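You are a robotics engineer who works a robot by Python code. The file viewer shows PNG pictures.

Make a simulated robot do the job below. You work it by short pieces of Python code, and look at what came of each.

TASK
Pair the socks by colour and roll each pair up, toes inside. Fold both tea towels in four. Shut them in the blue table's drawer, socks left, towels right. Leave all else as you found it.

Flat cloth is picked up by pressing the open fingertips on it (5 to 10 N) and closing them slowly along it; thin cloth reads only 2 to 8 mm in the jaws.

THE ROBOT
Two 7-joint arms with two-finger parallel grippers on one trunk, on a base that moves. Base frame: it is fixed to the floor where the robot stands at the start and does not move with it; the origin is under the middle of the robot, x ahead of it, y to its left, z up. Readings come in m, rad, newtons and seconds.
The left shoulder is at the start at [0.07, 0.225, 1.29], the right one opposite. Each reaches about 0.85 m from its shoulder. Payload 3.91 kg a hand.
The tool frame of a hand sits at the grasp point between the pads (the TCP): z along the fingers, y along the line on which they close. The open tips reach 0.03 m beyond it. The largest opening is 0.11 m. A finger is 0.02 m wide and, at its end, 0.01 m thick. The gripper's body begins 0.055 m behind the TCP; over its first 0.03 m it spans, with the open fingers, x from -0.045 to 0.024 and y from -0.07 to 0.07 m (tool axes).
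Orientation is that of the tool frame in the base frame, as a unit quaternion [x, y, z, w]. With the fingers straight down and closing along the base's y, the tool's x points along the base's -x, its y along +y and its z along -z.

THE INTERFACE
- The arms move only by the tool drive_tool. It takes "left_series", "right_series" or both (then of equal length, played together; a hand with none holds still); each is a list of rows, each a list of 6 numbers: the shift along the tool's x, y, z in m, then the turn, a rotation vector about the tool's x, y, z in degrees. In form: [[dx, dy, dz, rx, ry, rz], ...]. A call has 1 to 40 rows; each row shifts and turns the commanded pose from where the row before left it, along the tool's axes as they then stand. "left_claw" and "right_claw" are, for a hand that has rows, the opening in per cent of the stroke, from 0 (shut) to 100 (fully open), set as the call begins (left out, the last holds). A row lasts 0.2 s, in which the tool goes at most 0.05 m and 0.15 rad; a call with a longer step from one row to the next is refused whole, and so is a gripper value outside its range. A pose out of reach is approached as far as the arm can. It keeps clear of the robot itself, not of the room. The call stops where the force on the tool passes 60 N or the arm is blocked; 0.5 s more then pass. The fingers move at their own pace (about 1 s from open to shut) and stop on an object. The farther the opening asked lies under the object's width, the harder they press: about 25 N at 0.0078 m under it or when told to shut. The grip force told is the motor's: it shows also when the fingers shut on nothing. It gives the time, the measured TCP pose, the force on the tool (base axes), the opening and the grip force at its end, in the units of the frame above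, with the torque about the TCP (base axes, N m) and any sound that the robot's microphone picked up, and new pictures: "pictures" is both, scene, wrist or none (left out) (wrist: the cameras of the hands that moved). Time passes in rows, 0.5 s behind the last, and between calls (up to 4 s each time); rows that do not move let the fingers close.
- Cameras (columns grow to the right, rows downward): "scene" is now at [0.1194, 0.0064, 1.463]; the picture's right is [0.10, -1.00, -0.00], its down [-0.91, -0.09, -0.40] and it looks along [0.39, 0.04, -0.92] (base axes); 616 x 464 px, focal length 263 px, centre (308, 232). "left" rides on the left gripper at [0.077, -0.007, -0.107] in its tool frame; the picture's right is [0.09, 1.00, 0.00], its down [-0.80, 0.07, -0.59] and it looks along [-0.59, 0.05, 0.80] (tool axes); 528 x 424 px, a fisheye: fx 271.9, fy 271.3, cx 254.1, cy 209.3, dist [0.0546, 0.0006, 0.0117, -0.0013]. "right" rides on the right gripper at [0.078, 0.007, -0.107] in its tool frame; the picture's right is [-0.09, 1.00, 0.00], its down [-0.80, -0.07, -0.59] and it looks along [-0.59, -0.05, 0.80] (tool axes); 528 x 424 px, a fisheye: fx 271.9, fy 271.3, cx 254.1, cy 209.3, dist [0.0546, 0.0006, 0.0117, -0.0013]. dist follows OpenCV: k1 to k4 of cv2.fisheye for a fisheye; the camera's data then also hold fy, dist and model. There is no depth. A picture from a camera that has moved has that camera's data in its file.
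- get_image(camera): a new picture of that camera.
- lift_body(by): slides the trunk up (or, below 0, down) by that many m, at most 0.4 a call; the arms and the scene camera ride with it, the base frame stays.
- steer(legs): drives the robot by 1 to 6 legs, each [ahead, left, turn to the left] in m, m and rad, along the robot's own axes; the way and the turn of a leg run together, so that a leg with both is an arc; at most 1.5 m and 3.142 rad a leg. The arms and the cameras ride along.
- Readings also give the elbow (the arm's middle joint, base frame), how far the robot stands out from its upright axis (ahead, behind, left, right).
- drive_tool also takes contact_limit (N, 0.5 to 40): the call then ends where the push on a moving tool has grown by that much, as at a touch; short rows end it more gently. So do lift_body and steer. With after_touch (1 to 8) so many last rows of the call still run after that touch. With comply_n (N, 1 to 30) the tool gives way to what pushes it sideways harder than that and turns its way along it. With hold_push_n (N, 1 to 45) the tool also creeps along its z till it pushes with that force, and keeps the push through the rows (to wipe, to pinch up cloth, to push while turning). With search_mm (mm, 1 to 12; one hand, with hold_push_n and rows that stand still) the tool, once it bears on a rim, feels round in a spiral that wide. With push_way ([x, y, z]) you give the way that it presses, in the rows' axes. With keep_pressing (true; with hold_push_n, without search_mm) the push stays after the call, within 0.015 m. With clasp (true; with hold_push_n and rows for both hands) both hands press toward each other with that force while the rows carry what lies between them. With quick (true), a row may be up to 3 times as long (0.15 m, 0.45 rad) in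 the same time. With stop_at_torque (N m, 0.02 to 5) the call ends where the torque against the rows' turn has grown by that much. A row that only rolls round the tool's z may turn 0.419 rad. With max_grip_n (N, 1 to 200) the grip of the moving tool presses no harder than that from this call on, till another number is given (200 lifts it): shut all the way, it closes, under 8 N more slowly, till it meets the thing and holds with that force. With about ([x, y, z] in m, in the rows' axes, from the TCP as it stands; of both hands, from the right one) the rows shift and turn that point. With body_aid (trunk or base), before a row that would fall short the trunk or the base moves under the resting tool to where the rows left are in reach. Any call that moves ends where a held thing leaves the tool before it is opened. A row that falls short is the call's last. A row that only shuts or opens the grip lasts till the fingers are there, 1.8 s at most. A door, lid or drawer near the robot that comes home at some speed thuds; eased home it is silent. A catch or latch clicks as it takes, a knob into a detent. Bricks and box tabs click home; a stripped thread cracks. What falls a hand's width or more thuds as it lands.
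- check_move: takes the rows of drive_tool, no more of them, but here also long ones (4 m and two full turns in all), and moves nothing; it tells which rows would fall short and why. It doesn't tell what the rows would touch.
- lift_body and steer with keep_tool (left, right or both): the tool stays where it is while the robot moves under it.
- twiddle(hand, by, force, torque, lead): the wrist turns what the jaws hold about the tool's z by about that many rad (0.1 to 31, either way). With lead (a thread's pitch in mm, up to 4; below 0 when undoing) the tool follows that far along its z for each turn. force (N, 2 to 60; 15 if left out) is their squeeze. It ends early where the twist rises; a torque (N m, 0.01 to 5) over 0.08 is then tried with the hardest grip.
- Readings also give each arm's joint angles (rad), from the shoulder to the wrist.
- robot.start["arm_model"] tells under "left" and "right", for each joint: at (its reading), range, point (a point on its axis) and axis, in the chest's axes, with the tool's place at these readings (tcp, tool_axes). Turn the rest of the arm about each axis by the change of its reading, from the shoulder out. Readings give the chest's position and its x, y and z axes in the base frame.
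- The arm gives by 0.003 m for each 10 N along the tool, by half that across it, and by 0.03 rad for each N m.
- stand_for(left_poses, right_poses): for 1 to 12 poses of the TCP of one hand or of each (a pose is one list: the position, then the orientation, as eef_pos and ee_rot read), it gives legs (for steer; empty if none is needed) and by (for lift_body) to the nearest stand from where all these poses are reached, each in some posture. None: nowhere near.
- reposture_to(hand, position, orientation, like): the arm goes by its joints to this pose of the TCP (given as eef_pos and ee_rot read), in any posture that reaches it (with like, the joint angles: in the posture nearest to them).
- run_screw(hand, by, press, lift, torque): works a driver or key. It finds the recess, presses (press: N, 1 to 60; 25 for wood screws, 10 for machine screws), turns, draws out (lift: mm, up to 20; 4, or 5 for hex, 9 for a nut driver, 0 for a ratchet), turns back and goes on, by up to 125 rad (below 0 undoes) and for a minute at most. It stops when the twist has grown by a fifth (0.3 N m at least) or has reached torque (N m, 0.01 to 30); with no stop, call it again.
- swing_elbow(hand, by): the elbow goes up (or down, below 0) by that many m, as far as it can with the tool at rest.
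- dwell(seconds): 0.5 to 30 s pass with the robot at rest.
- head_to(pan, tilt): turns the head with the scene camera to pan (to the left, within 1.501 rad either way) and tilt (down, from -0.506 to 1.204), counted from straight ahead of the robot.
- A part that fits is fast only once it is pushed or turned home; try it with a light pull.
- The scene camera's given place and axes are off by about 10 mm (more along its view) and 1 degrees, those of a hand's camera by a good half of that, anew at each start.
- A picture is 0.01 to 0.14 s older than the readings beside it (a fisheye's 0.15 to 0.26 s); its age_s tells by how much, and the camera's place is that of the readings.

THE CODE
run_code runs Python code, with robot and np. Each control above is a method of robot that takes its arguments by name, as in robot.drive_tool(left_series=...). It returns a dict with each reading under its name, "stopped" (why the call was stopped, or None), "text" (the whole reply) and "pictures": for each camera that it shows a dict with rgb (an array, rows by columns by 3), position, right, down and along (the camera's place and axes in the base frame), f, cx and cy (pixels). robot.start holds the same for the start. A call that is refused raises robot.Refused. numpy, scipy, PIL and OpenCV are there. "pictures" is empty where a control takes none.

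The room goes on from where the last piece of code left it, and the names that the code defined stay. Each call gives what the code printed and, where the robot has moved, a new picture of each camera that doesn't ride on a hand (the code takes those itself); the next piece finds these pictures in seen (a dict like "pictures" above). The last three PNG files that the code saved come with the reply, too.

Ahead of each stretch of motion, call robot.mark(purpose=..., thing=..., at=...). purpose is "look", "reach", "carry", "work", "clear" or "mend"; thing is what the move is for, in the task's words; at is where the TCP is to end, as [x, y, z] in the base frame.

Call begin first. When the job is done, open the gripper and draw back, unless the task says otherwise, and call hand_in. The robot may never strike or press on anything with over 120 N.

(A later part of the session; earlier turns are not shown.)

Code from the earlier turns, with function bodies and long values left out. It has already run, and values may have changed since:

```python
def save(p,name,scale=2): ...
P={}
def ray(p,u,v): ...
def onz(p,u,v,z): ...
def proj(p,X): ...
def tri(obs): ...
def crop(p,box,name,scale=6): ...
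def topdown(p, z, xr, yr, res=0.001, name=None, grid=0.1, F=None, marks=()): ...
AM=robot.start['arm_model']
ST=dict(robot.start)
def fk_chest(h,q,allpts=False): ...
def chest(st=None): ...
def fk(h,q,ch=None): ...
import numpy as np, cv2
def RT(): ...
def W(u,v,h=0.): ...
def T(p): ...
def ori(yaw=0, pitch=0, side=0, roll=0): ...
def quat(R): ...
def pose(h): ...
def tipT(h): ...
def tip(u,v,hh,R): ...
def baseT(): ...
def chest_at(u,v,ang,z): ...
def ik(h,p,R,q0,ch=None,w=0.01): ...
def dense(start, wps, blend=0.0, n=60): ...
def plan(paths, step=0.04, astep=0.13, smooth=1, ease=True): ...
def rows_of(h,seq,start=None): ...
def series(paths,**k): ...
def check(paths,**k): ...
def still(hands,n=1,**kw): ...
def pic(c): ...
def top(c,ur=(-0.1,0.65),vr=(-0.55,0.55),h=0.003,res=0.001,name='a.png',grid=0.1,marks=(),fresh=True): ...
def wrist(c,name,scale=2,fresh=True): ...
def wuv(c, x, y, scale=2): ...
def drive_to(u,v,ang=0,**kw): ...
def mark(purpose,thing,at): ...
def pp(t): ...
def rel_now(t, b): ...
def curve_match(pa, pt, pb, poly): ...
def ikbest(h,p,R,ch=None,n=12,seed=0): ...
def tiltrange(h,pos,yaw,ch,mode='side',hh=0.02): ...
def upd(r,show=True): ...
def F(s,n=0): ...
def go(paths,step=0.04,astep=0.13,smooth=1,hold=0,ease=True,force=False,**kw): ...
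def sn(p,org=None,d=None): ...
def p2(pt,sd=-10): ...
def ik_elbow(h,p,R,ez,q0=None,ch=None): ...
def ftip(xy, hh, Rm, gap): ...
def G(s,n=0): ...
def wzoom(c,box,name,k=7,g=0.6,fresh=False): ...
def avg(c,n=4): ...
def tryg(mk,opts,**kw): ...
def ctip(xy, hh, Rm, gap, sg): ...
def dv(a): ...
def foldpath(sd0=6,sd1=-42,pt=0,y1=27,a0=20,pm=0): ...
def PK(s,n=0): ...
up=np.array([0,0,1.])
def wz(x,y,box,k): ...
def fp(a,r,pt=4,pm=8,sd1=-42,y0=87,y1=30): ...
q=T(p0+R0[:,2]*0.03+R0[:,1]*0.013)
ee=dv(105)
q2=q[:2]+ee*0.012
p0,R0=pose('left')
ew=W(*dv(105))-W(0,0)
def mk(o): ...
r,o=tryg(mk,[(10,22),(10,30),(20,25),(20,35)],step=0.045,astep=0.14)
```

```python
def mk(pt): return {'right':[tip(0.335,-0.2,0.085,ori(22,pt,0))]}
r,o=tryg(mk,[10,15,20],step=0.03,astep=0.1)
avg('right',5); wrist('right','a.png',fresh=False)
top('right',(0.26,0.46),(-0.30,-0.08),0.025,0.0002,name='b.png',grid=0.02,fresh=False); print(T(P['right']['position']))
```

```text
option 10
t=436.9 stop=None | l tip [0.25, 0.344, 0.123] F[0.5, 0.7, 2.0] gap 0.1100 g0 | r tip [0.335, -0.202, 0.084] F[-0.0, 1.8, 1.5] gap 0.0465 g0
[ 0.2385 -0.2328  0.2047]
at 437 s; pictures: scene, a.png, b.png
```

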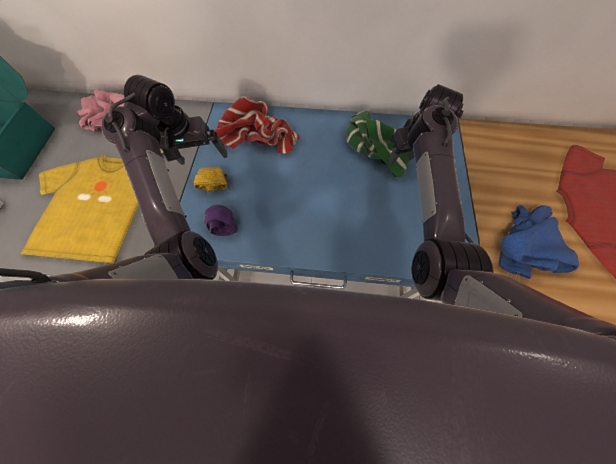

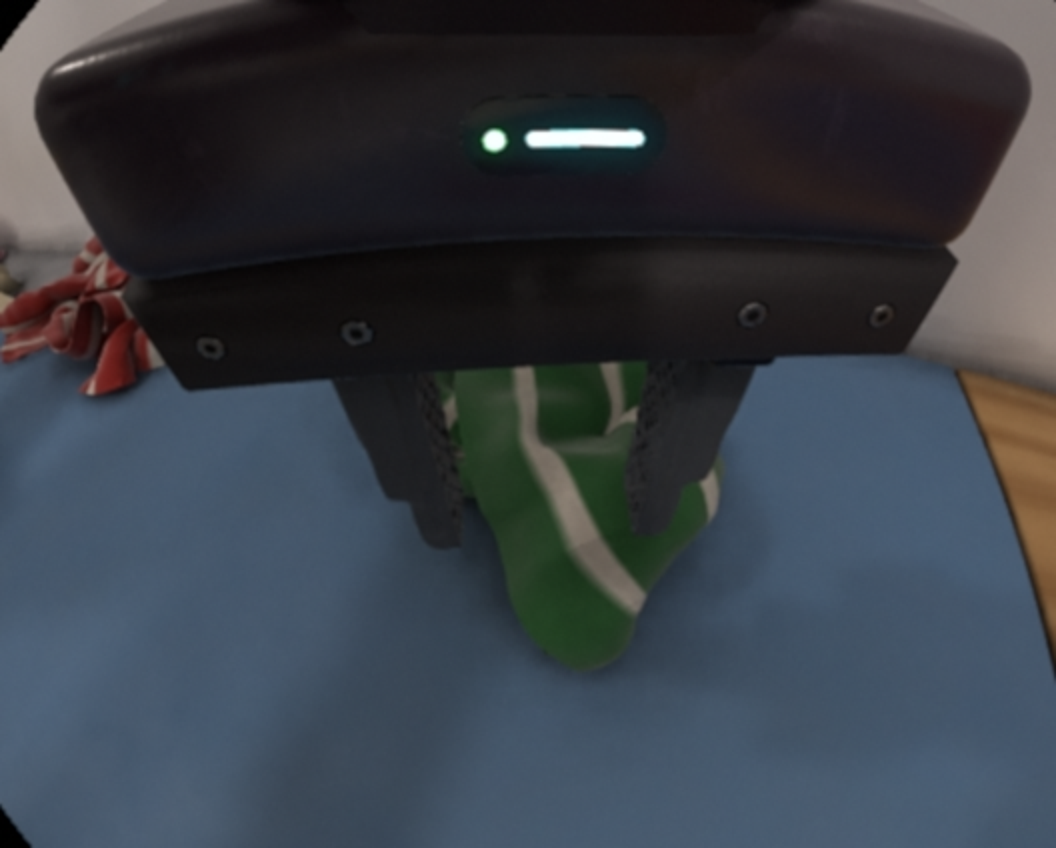

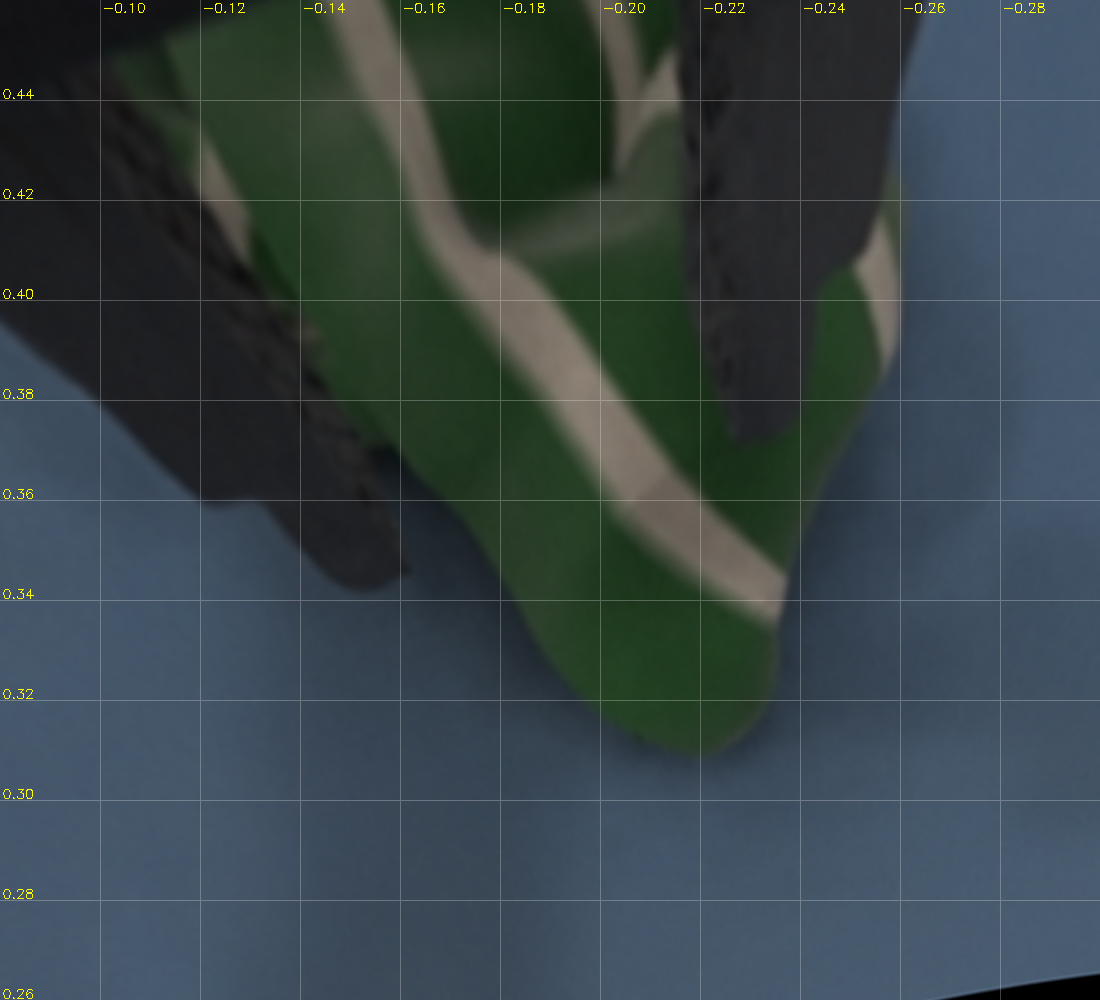

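```python
def pinch(h,push=6,grip=20,shift=0.0,n=6):
    still([h],2,hold_push_n=push)
    rows=[[0,shift/4,0,0,0,0]]*4+[[0,0,0,0,0,0]]*(n-4)
    return upd(robot.drive_tool(**{h+'_series':rows,h+'_claw':0},hold_push_n=push,max_grip_n=grip))
def mk(pt): return {'right':[tip(0.333,-0.192,0.04,ori(30,pt,0)),tip(0.333,-0.192,0.0145,ori(30,pt,0))]}
r,o=tryg(mk,[6,10,14],step=0.02,astep=0.1)
r=pinch('right')
wrist('right','a.png')
```

```text
option 6
t=438.3 stop=None | l tip [0.25, 0.344, 0.123] F[0.2, 0.5, 1.7] gap 0.1100 g0 | r tip [0.334, -0.191, 0.015] F[1.1, 2.0, 3.0] gap 0.0465 g0
t=439.0 stop=None | l tip [0.25, 0.344, 0.123] F[0.1, 0.5, 1.7] gap 0.1100 g0 | r tip [0.334, -0.191, 0.015] F[1.6, 0.7, 4.4] gap 0.0465 g0
    {'left_mean force': [-0.08, 0.55, 1.74], 'right_mean force': [0.82, 1.74, 4.15]}
t=441.8 stop=None | l tip [0.25, 0.344, 0.123] F[0.4, 0.4, 2.0] gap 0.1100 g0 | r tip [0.334, -0.191, 0.015] F[1.1, 2.3, 5.8] gap 0.0021 g25
    {'left_mean force': [0.13, 0.45, 1.8], 'right_mean force': [-0.01, 2.28, 6.41]}
at 442 s; pictures: scene, a.png
```

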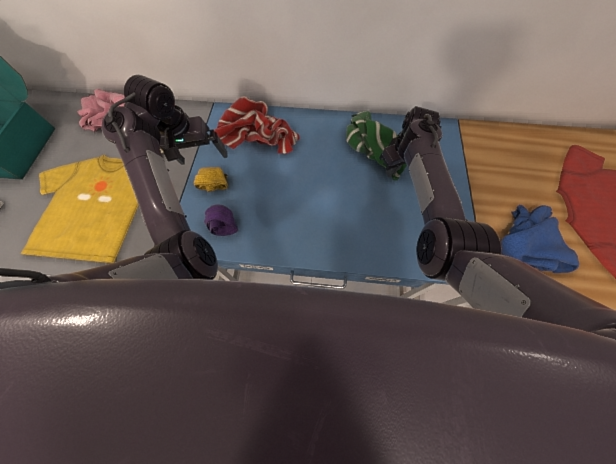

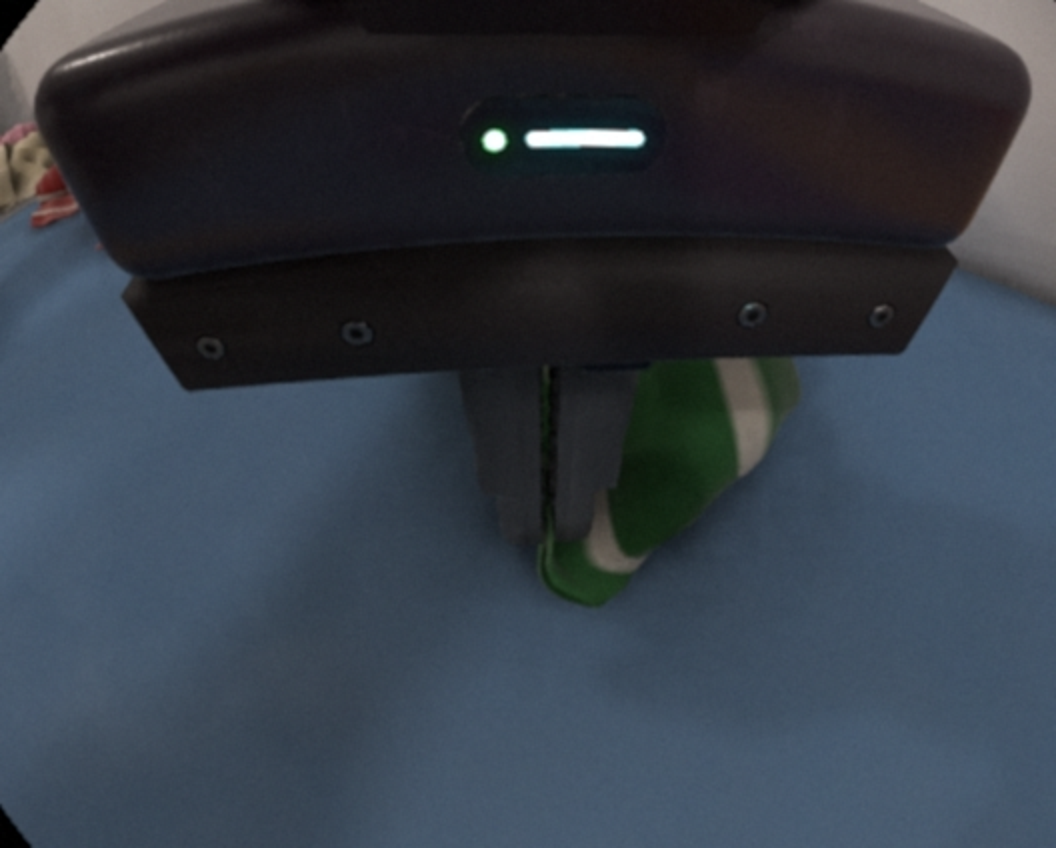

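```python
mark('work','green tea towel: lift to shake out the heap',W(0.28,-0.13,0.5))
def mk(o):
    y,pt=o; return {'right':[tip(0.335,-0.185,0.08,ori(28,12,0)),tip(0.33,-0.16,0.28,ori((28+y)/2,pt*0.6,0)),tip(0.29,-0.13,0.47,ori(y,pt,0))]}
r,o=tryg(mk,[(20,45),(20,55),(15,65),(10,70)],step=0.04,astep=0.13)
upd(robot.head_to(pan=-0.12,tilt=0.92))
avg('scene',4); crop(P['scene'],(190,60,470,330),'a.png',4); wrist('right','b.png')
```

```text
option (20, 45)
t=447.1 stop=None | l tip [0.25, 0.343, 0.123] F[0.6, 2.0, 2.2] gap 0.1100 g0 | r tip [0.288, -0.134, 0.468] F[0.3, 2.5, 1.8] gap 0.0021 g25
   !! right off by 0.005 0.007
t=448.7 stop=None | l tip [0.25, 0.343, 0.123] F[0.3, 1.8, 2.1] gap 0.1100 g0 | r tip [0.288, -0.134, 0.468] F[0.3, 2.2, 1.6] gap 0.0021 g25
at 450 s; pictures: scene, a.png, b.png
```

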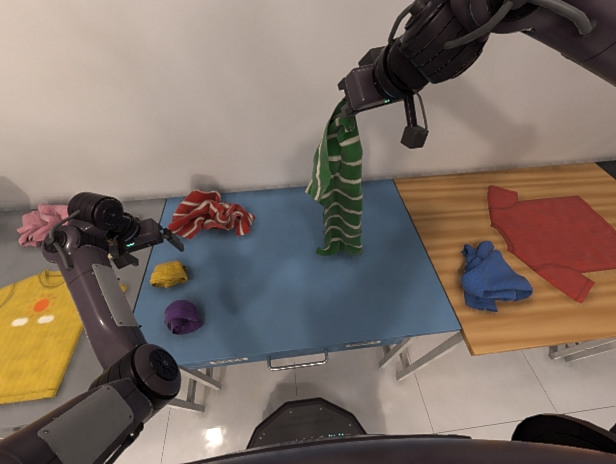

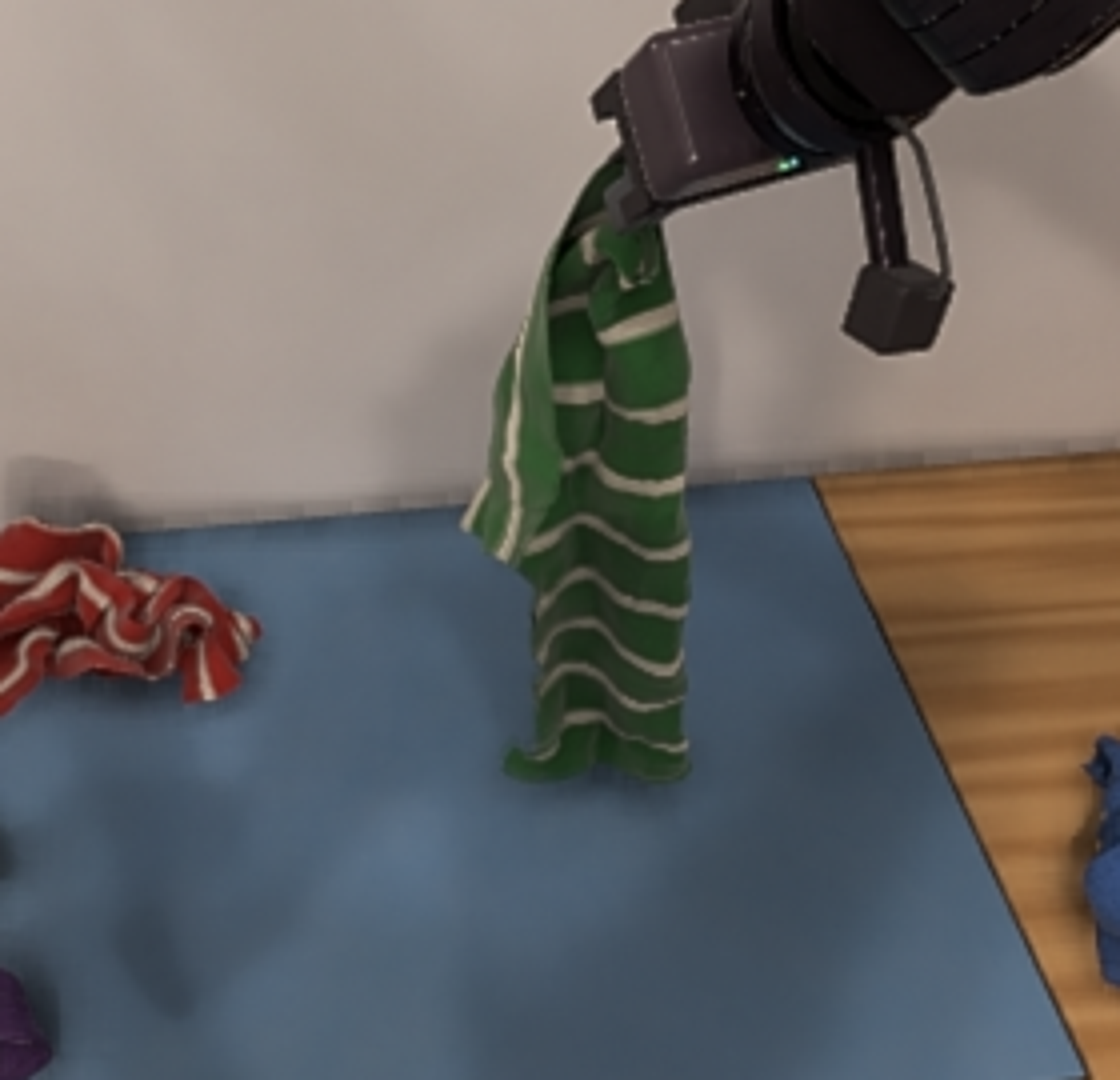

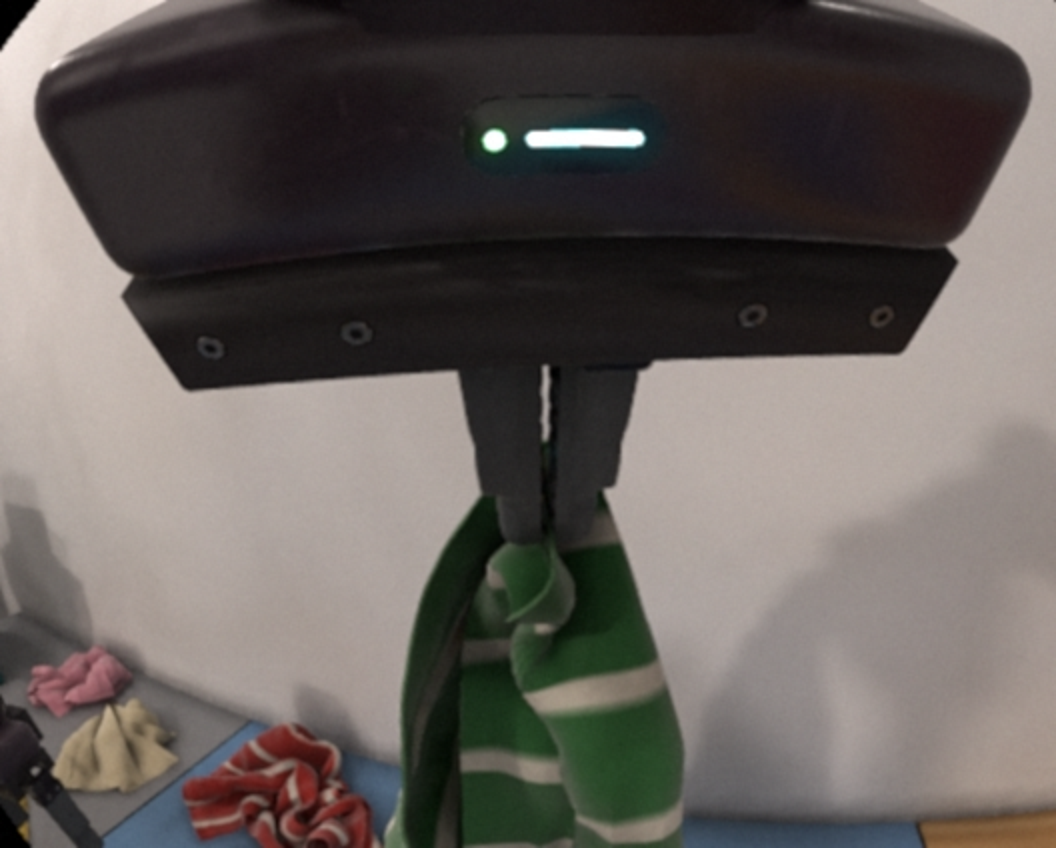

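```python
o_,d_=ray(P['scene'],190+520/4,60+568/4)
for hh in (0.17,0.2,0.23): print(T(o_+d_*(0.75+hh-o_[2])/d_[2]))
mark('reach','green tea towel (second corner)',W(0.3,-0.08,0.21))
def mk(o):
    y,pt=o; return {'left':[tip(0.24,0.22,0.2,ori((12+y)/2,(8+pt)/2,-3)),tip(0.215,0.04,0.22,ori(y,pt,0))]}
r,o=tryg(mk,[(-50,80),(-45,70),(-40,60)],step=0.045,astep=0.145,left_claw=55)
avg('left',4); avg('scene',4); wrist('left','a.png',fresh=False); crop(P['scene'],(230,80,410,270),'b.png',6)
```

```text
[ 0.3465 -0.1062  0.17  ]
[ 0.3185 -0.101   0.2   ]
[ 0.2904 -0.0958  0.23  ]
Traceback (most recent call last):
  File "code169", line 6, in <module>
    r,o=tryg(mk,[(-50,80),(-45,70),(-40,60)],step=0.045,astep=0.145,left_claw=55)
        ~~~~^^^^^^^^^^^^^^^^^^^^^^^^^^^^^^^^^^^^^^^^^^^^^^^^^^^^^^^^^^^^^^^^^^^^^
  File "code67", line 10, in tryg
    raise RuntimeError('not moved: '+r['text'])
RuntimeError: not moved: left hand would fall short: row 1, 2, 3, 5, 6, 7, 8, 9 (row 1: the arm would meet the robot's body; short by 0.009 m and 0.035 rad; another posture of the arm reaches the last pose; with body_aid the robot looks for a place from which the rows are in reach)
at 450 s; pictures: scene
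```

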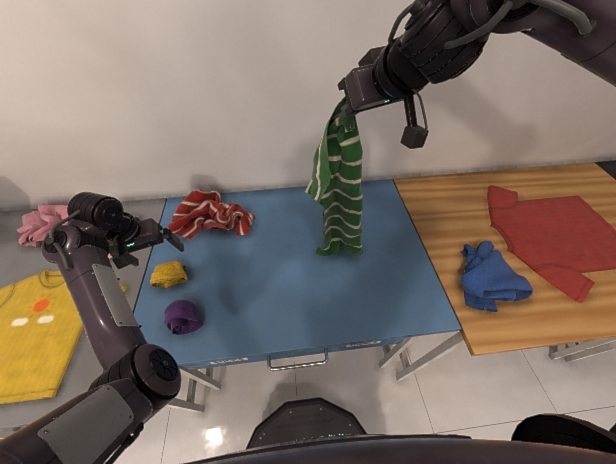

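```python
print(ST['left_joint angles'],T(ST['left_elbow']),ST['right_joint angles'],T(ST['right_elbow']))
for y,pt in [(-50,80),(-45,70),(-30,80),(-40,60)]:
  for w in [(0.27,0.27,0.17,10,35),(0.27,0.25,0.2,0,50),(0.27,0.25,0.2,-10,45)]:
    r=robot.check_move(**series({'left':[tip(*w[:3],ori(w[3],w[4],0)),tip(0.225,0.03,0.22,ori(y,pt,0))]},step=0.045,astep=0.145)); print(y,pt,w,r['text'][:170])
```

```text
[0.482, -0.026, 0.599, 1.381, -0.948, -1.742, 0.59] [-0.0926  0.2308  0.28  ] [1.777, 0.888, -1.326, 1.906, -1.285, -0.243, 2.218] [-0.0452 -0.4435  0.585 ]
-50 80 (0.27, 0.27, 0.17, 10, 35) every row is in reach
-50 80 (0.27, 0.25, 0.2, 0, 50) every row is in reach
-50 80 (0.27, 0.25, 0.2, -10, 45) every row is in reach
-45 70 (0.27, 0.27, 0.17, 10, 35) every row is in reach
-45 70 (0.27, 0.25, 0.2, 0, 50) every row is in reach
-45 70 (0.27, 0.25, 0.2, -10, 45) every row is in reach
-30 80 (0.27, 0.27, 0.17, 10, 35) every row is in reach
-30 80 (0.27, 0.25, 0.2, 0, 50) every row is in reach
-30 80 (0.27, 0.25, 0.2, -10, 45) every row is in reach
-40 60 (0.27, 0.27, 0.17, 10, 35) every row is in reach
-40 60 (0.27, 0.25, 0.2, 0, 50) every row is in reach
-40 60 (0.27, 0.25, 0.2, -10, 45) every row is in reach
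at 450 s; pictures: scene
```

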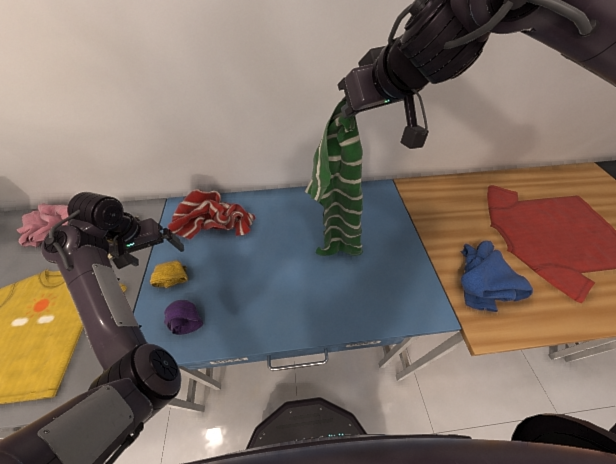

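```python
import inspect
print(tipT('left'),tipT('right'),baseT())
p=avg('scene',4)
from PIL import Image
Image.fromarray(p['rgb'].astype(np.uint8)).resize((1232,928),Image.LANCZOS).save('a.png')
wrist('left','b.png')
wrist('right','c.png')
```

```text
[0.2497 0.3433 0.1233] [ 0.2876 -0.1338  0.4677] [-0.3176  0.0016  0.0421]
at 450 s; pictures: a.png, b.png, c.png
```

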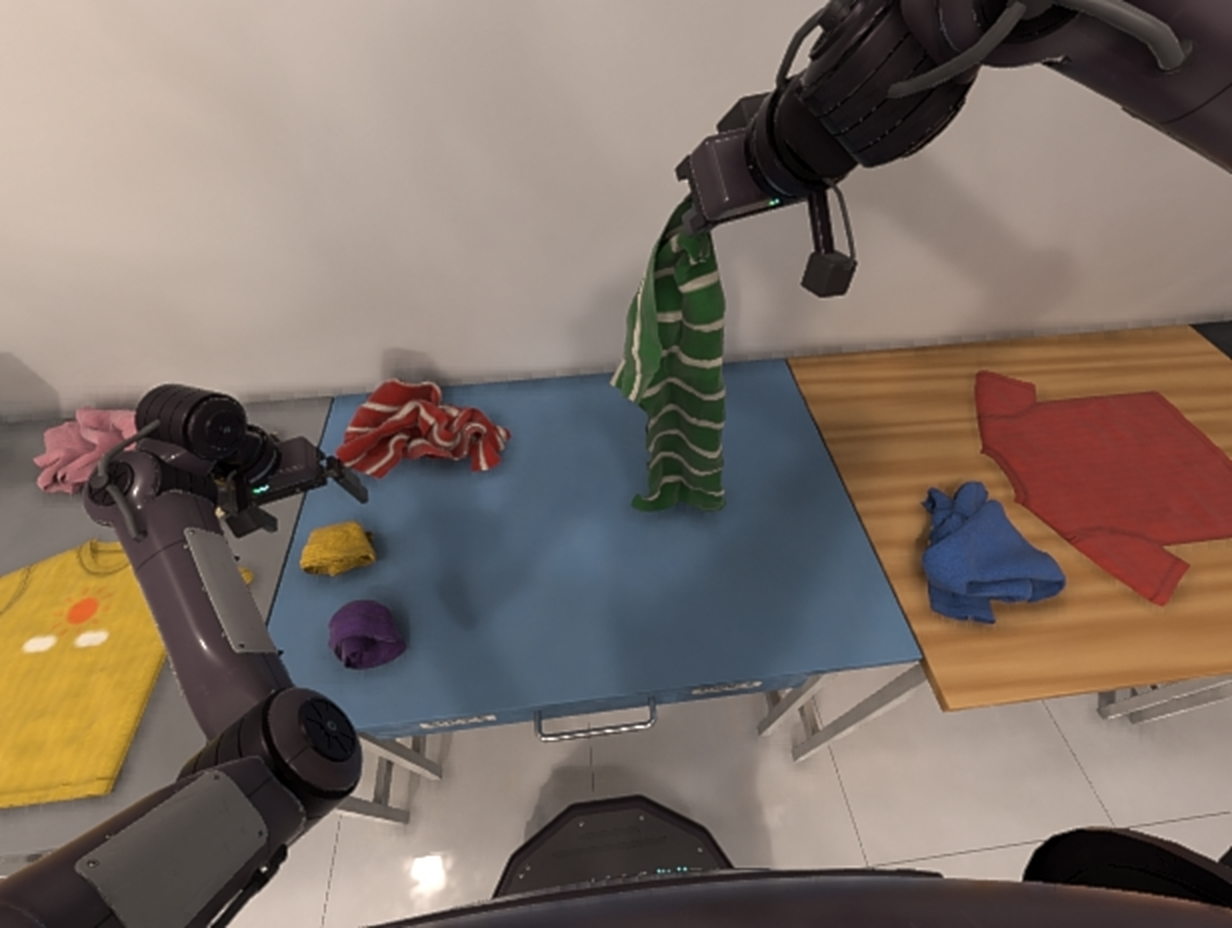

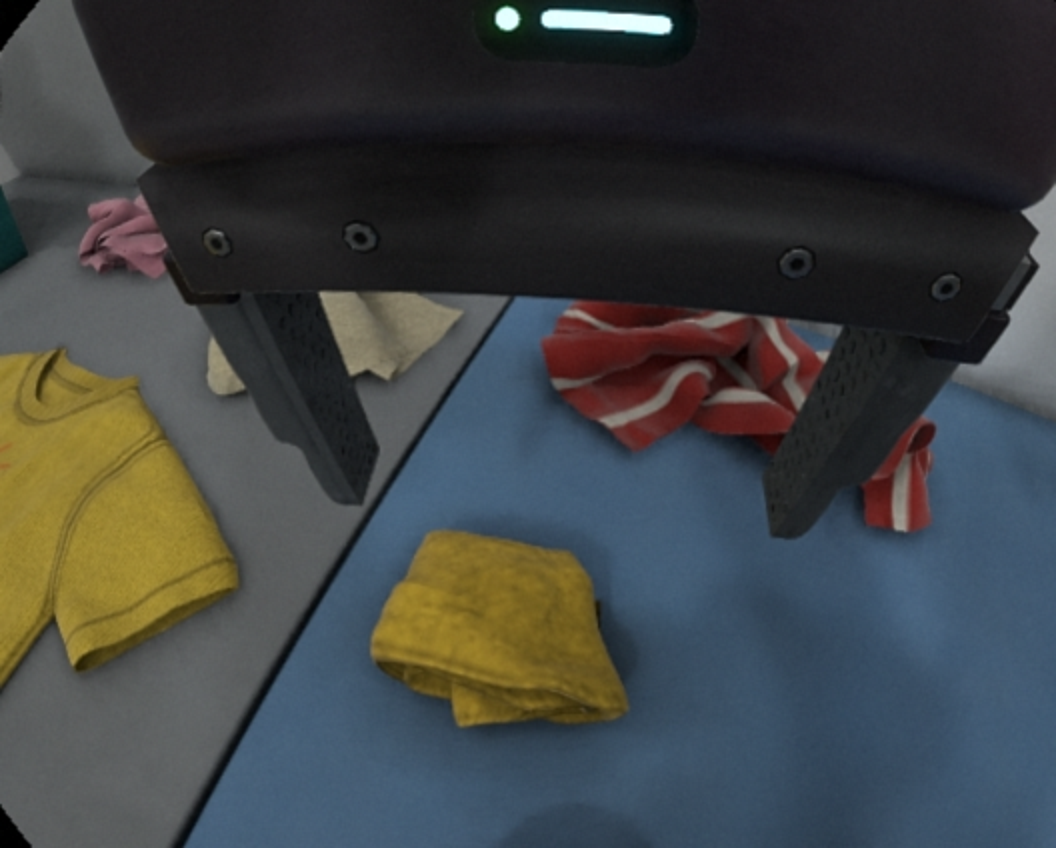

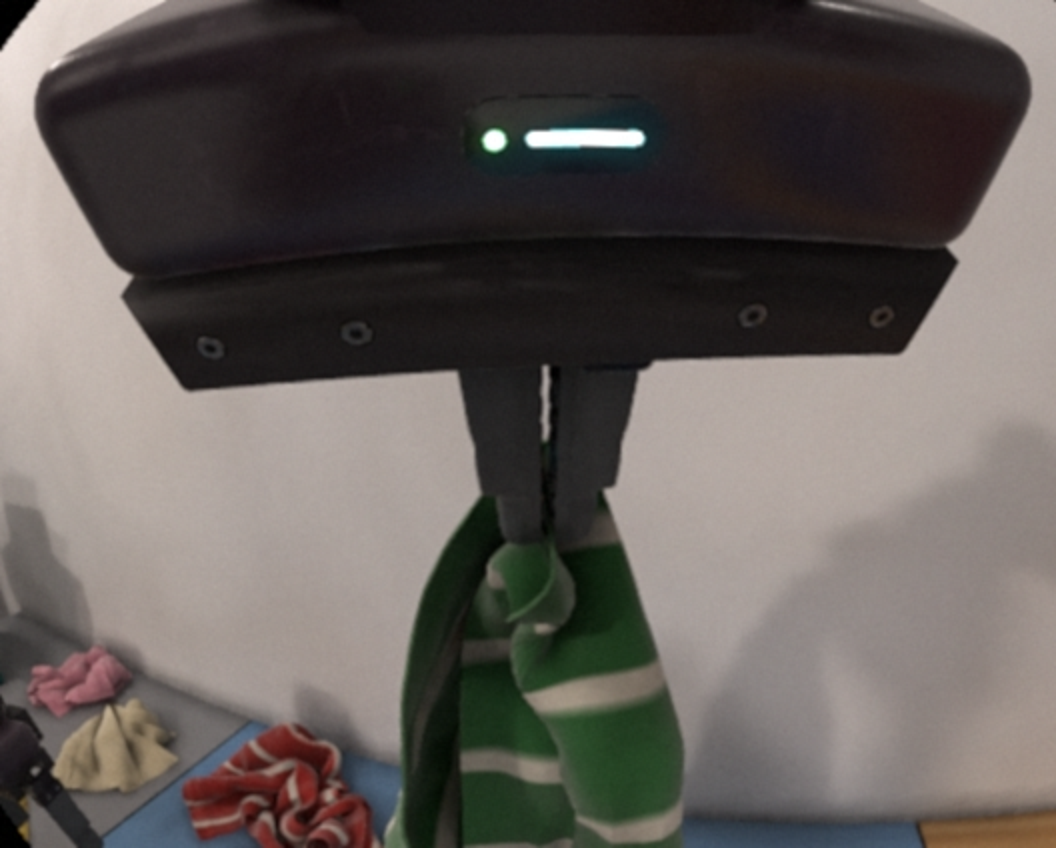

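```python
mark('reach','green tea towel',W(0.225,0.03,0.22))
r=go({'left':[tip(0.27,0.27,0.17,ori(10,35,0)),tip(0.225,0.03,0.22,ori(-50,80,0))]},step=0.045,astep=0.145,left_claw=55)
print(r['stopped'],tipT('left'))
pl=wrist('left','b.png')
ps=avg('scene',4)
crop(ps,(270,80,390,270),'a.png',5)
```

```text
t=453.9 stop=None | l tip [0.224, 0.03, 0.22] F[-0.1, -0.3, 1.4] gap 0.0598 g0 | r tip [0.288, -0.134, 0.468] F[0.0, 2.0, 1.2] gap 0.0021 g25
None [0.2241 0.0299 0.2199]
at 454 s; pictures: scene, b.png, a.png
```

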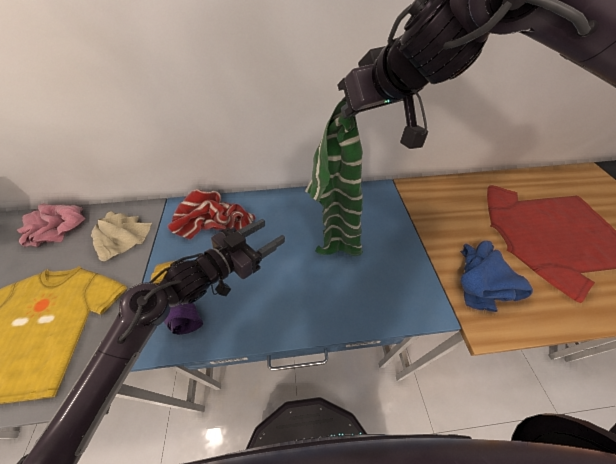

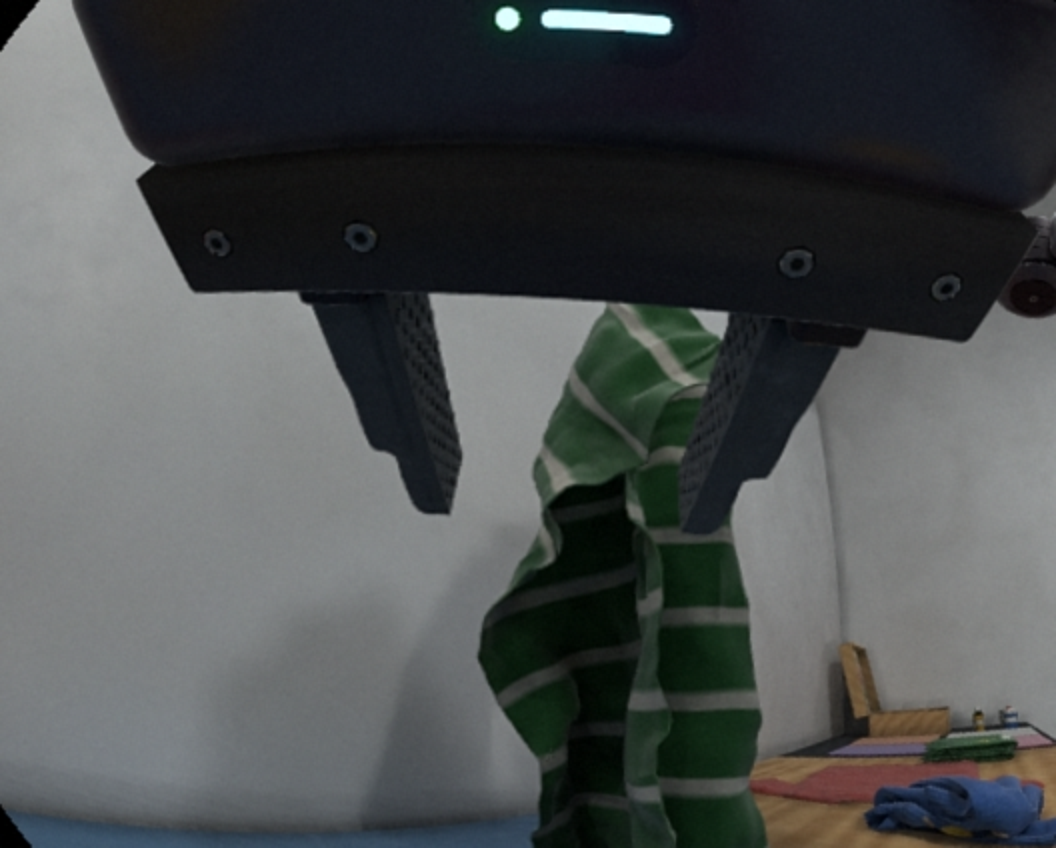

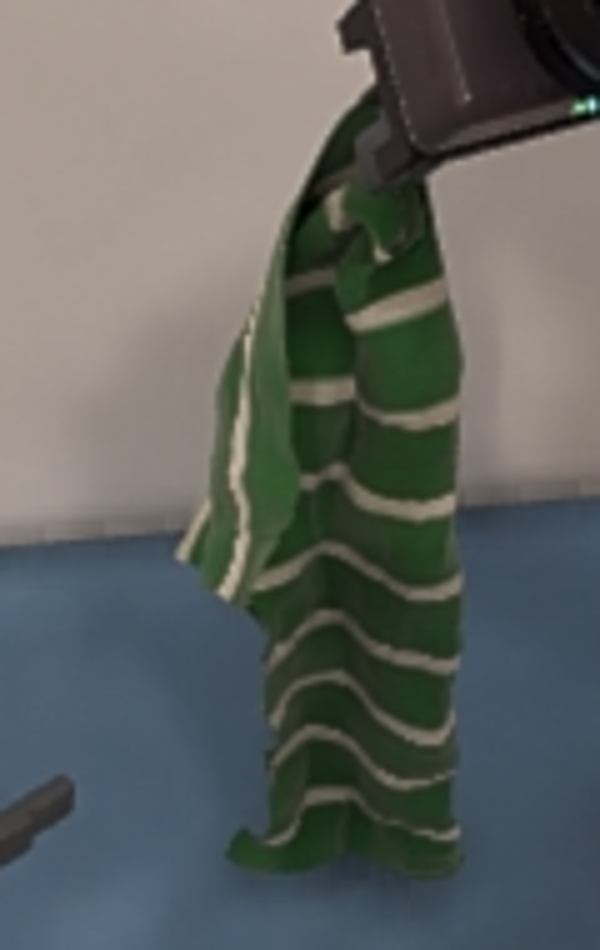

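```python
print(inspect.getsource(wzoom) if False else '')
pl=avg('left',4)
im=Image.fromarray(pl['rgb'].astype(np.uint8)).rotate(180)
box=(230,145,400,345)
a=np.array(im.crop(box).resize(((box[2]-box[0])*6,(box[3]-box[1])*6),Image.BICUBIC)).astype(float)
a=255*(a/255)**0.6
Image.fromarray(a.astype(np.uint8)).save('b.png')
crop(ps,(295,140,345,215),'a.png',12)
```

```text
at 454 s; pictures: b.png, a.png
```

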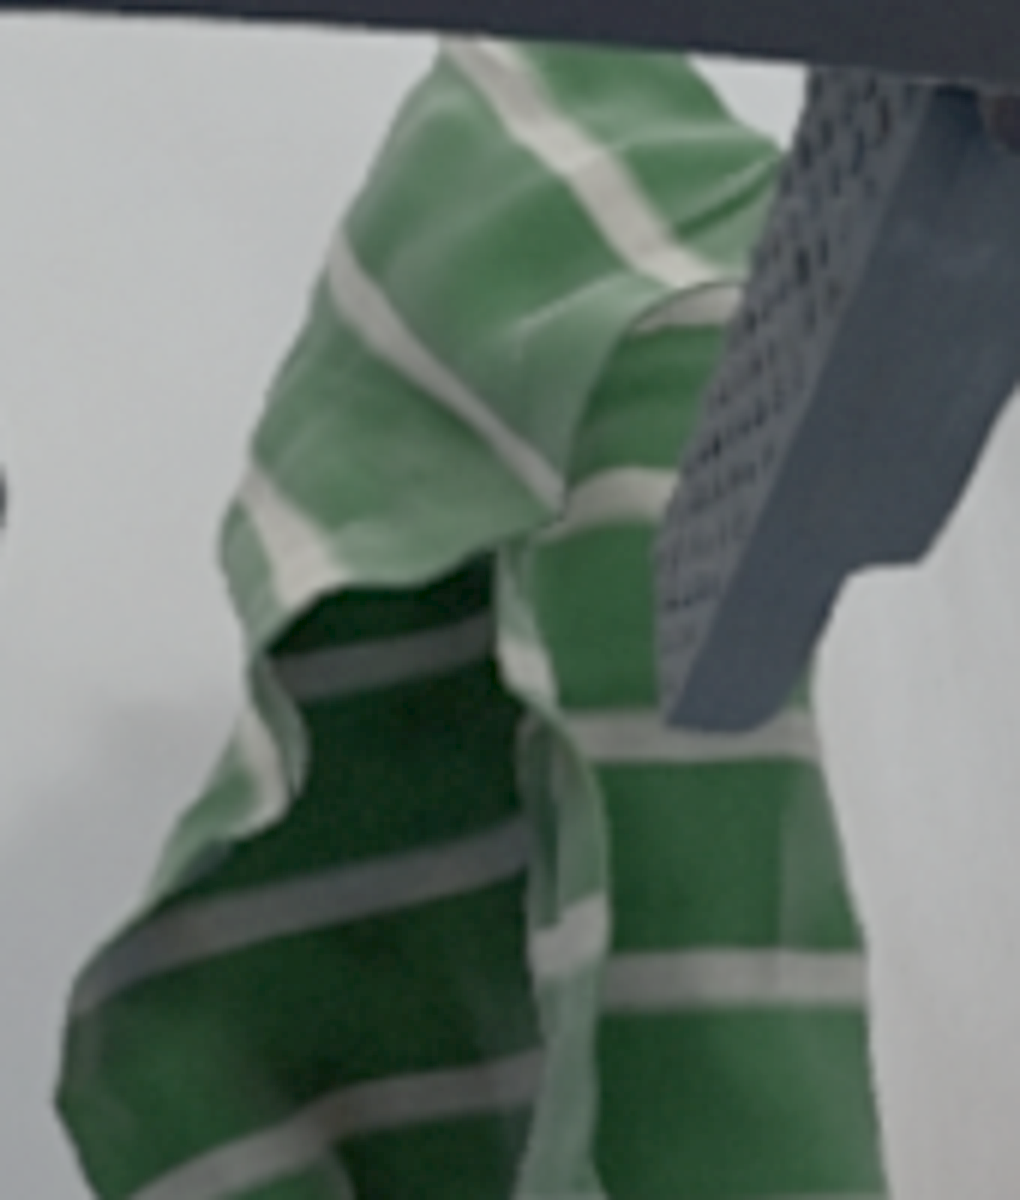

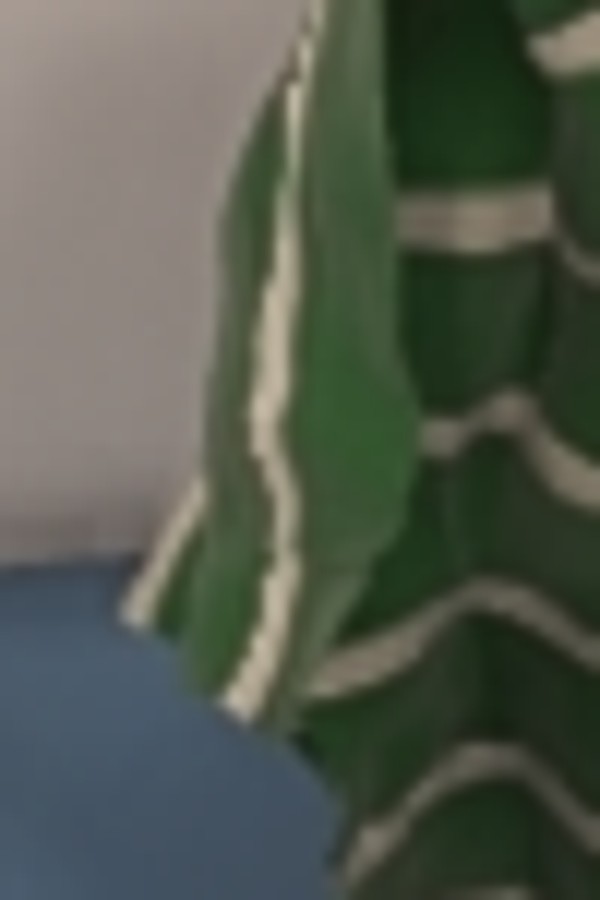

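```python
def LZ(x,y,box=(230,145),k=6):
    xt=box[0]+x/k-0.5; yt=box[1]+y/k-0.5
    return (527-xt,423-yt)
def SZ(x,y,box=(295,140),k=12): return (box[0]+x/k-0.5,box[1]+y/k-0.5)
for nm,a,b in [('s1',(700,285),(240,710)),('s2',(560,510),(130,615)),('s2b',(560,510),(240,710)),('s3',(310,600),(130,615)),('s1b',(700,285),(400,520))]:
    X,res=tri([(pl,*LZ(*a)),(ps,*SZ(*b))]); print(nm,T(X),res)
print(T(pl['position']),pose('left'))
```

```text
s1 [ 0.2267 -0.0717  0.31  ] [array([0.3, 0.2]), array([0.1, 0.1])]
s2 [ 0.2637 -0.0653  0.2845] [array([12.1,  8.7]), array([4.3, 4.6])]
s2b [ 0.257  -0.0766  0.2782] [array([0.6, 0.4]), array([0.2, 0.2])]
s3 [ 0.2983 -0.0603  0.2649] [array([1.7, 1.2]), array([0.6, 0.6])]
s1b [ 0.2447 -0.1047  0.3343] [array([2. , 1.3]), array([0.9, 0.9])]
[0.1246 0.1391 0.1684] (array([0.641 , 0.1809, 0.9752]), array([[-0.1537,  0.4867,  0.86  ],
       [ 0.0865,  0.8736, -0.4789],
       [-0.9843,  0.0008, -0.1764]]))
at 454 s; pictures: none, as the robot has not moved
```

```python
import dis
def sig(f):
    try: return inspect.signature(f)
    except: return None
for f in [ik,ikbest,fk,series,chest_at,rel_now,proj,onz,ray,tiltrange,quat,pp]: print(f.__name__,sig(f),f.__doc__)
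def chk(h,wps,step=0.04,astep=0.13):
    rows=series(h,wps,step,astep) if False else None
print(ST.keys())
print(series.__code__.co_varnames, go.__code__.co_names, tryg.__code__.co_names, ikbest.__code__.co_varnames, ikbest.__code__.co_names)
```

```text
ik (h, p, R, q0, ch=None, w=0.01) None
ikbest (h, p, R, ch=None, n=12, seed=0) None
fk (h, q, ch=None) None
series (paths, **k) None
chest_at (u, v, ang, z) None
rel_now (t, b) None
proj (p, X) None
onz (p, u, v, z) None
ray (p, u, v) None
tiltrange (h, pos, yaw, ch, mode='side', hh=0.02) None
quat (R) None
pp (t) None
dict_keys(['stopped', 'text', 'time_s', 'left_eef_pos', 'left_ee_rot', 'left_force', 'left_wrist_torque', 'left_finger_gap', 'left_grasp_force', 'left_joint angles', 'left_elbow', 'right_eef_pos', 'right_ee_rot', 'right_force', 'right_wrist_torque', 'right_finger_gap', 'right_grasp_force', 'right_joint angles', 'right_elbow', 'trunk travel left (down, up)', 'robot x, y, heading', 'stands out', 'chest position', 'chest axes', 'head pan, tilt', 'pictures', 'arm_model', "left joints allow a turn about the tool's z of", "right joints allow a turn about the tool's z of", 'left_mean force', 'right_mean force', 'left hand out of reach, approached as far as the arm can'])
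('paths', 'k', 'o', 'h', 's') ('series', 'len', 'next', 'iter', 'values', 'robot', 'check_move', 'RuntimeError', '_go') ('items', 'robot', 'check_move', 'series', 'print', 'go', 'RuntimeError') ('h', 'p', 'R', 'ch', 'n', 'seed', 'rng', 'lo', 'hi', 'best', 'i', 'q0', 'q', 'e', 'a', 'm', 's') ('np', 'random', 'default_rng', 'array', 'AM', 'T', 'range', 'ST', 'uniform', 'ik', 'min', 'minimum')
at 454 s; pictures: none, as the robot has not moved
```

```python
def chk(paths,**k):
    s=series(paths,**k)
    if isinstance(s,tuple): s=s[0]
    try:
        r=robot.check_move(**s)
    except Exception as e:
        return 'ERR '+str(e)
    return r['text']
s=series({'left':[tip(0.14,-0.04,0.30,ori(-25,85,0))]}); print(type(s),[(k,len(v)) for k,v in s.items()])
print(chk({'left':[tip(0.14,-0.04,0.30,ori(-25,85,0))]}))
print(chk({'left':[tip(0.14,-0.04,0.30,ori(-25,85,0)),tip(0.24,-0.09,0.31,ori(-20,85,0))]}))
print(chk({'left':[tip(0.14,-0.06,0.30,ori(-10,85,0)),tip(0.24,-0.09,0.31,ori(-10,85,0))]}))
print(ikbest('left',*tip(0.05,0.17,0.02,ori(-90,10,45))))
print(ST['left_joint angles'], AM['left'] if 'left' in AM else AM)
```

```text
<class 'dict'> [('left_series', 5)]
every row is in reach
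every row is in reach
every row is in reach
((np.True_, np.float64(0.5394031058112956)), array([ 0.0118,  0.969 , -1.303 ,  1.9739,  0.6702, -0.632 , -0.5666]))
[-0.024, 0.44, -0.293, 1.826, -0.571, -0.035, 0.396] {'at': [-0.20804, 0.01658, -0.05899, 1.86558, 0.03927, -1.65422, 0.02059], 'range': [[-1.15192, 2.96706], [-0.40143, 2.56563], [-2.56563, 2.56563], [0.03491, 2.51327], [-1.46608, 1.46608], [-2.00713, 2.00713], [-3.00197, 3.00197]], 'point': [[0.0657, 0.1549, 0.0004], [0.0657, 0.2249, 0.0004], [0.0474, 0.2264, -0.0877], [0.0243, 0.2287, -0.2974], [0.3094, 0.2113, -0.2918], [0.3841, 0.2096, -0.2851], [0.3844, 0.2097, -0.3401]], 'axis': [[0.0, -1.0, 0.0], [0.9791, 0.0, -0.2033], [0.2033, -0.0165, 0.979], [-0.0611, -0.9981, -0.0042], [-0.0894, 0.0013, 0.996], [-0.0219, -0.9998, -0.0007], [-0.0062, -0.0005, 1.0]], 'slides': [False, False, False, False, False, False, False], 'tcp': [0.3852, 0.2097, -0.4751], 'tool_axes': [[-1.0, 0.0013, -0.0062], [0.0013, 1.0, 0.0005], [0.0062, 0.0005, -1.0]]}
at 454 s; pictures: scene
```

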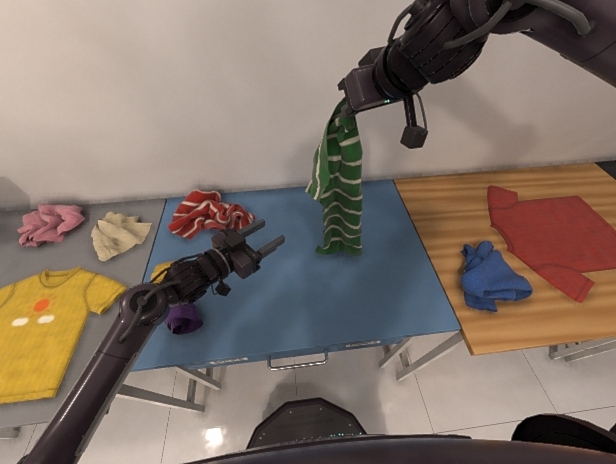

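```python
mark('reach','green tea towel',W(0.15,-0.05,0.295))
r=go({'left':[tip(0.15,-0.05,0.295,ori(-22,88,0))]},step=0.035,astep=0.12)
pl2=avg('left',4); wrist('left','b.png')
ps=avg('scene',4)
crop(ps,(270,80,390,270),'a.png',5)
```

```text
t=456.2 stop=None | l tip [0.15, -0.05, 0.295] F[0.7, 0.6, 2.0] gap 0.0598 g0 | r tip [0.288, -0.135, 0.468] F[0.8, 2.8, 1.4] gap 0.0021 g25
at 457 s; pictures: scene, b.png, a.png
```

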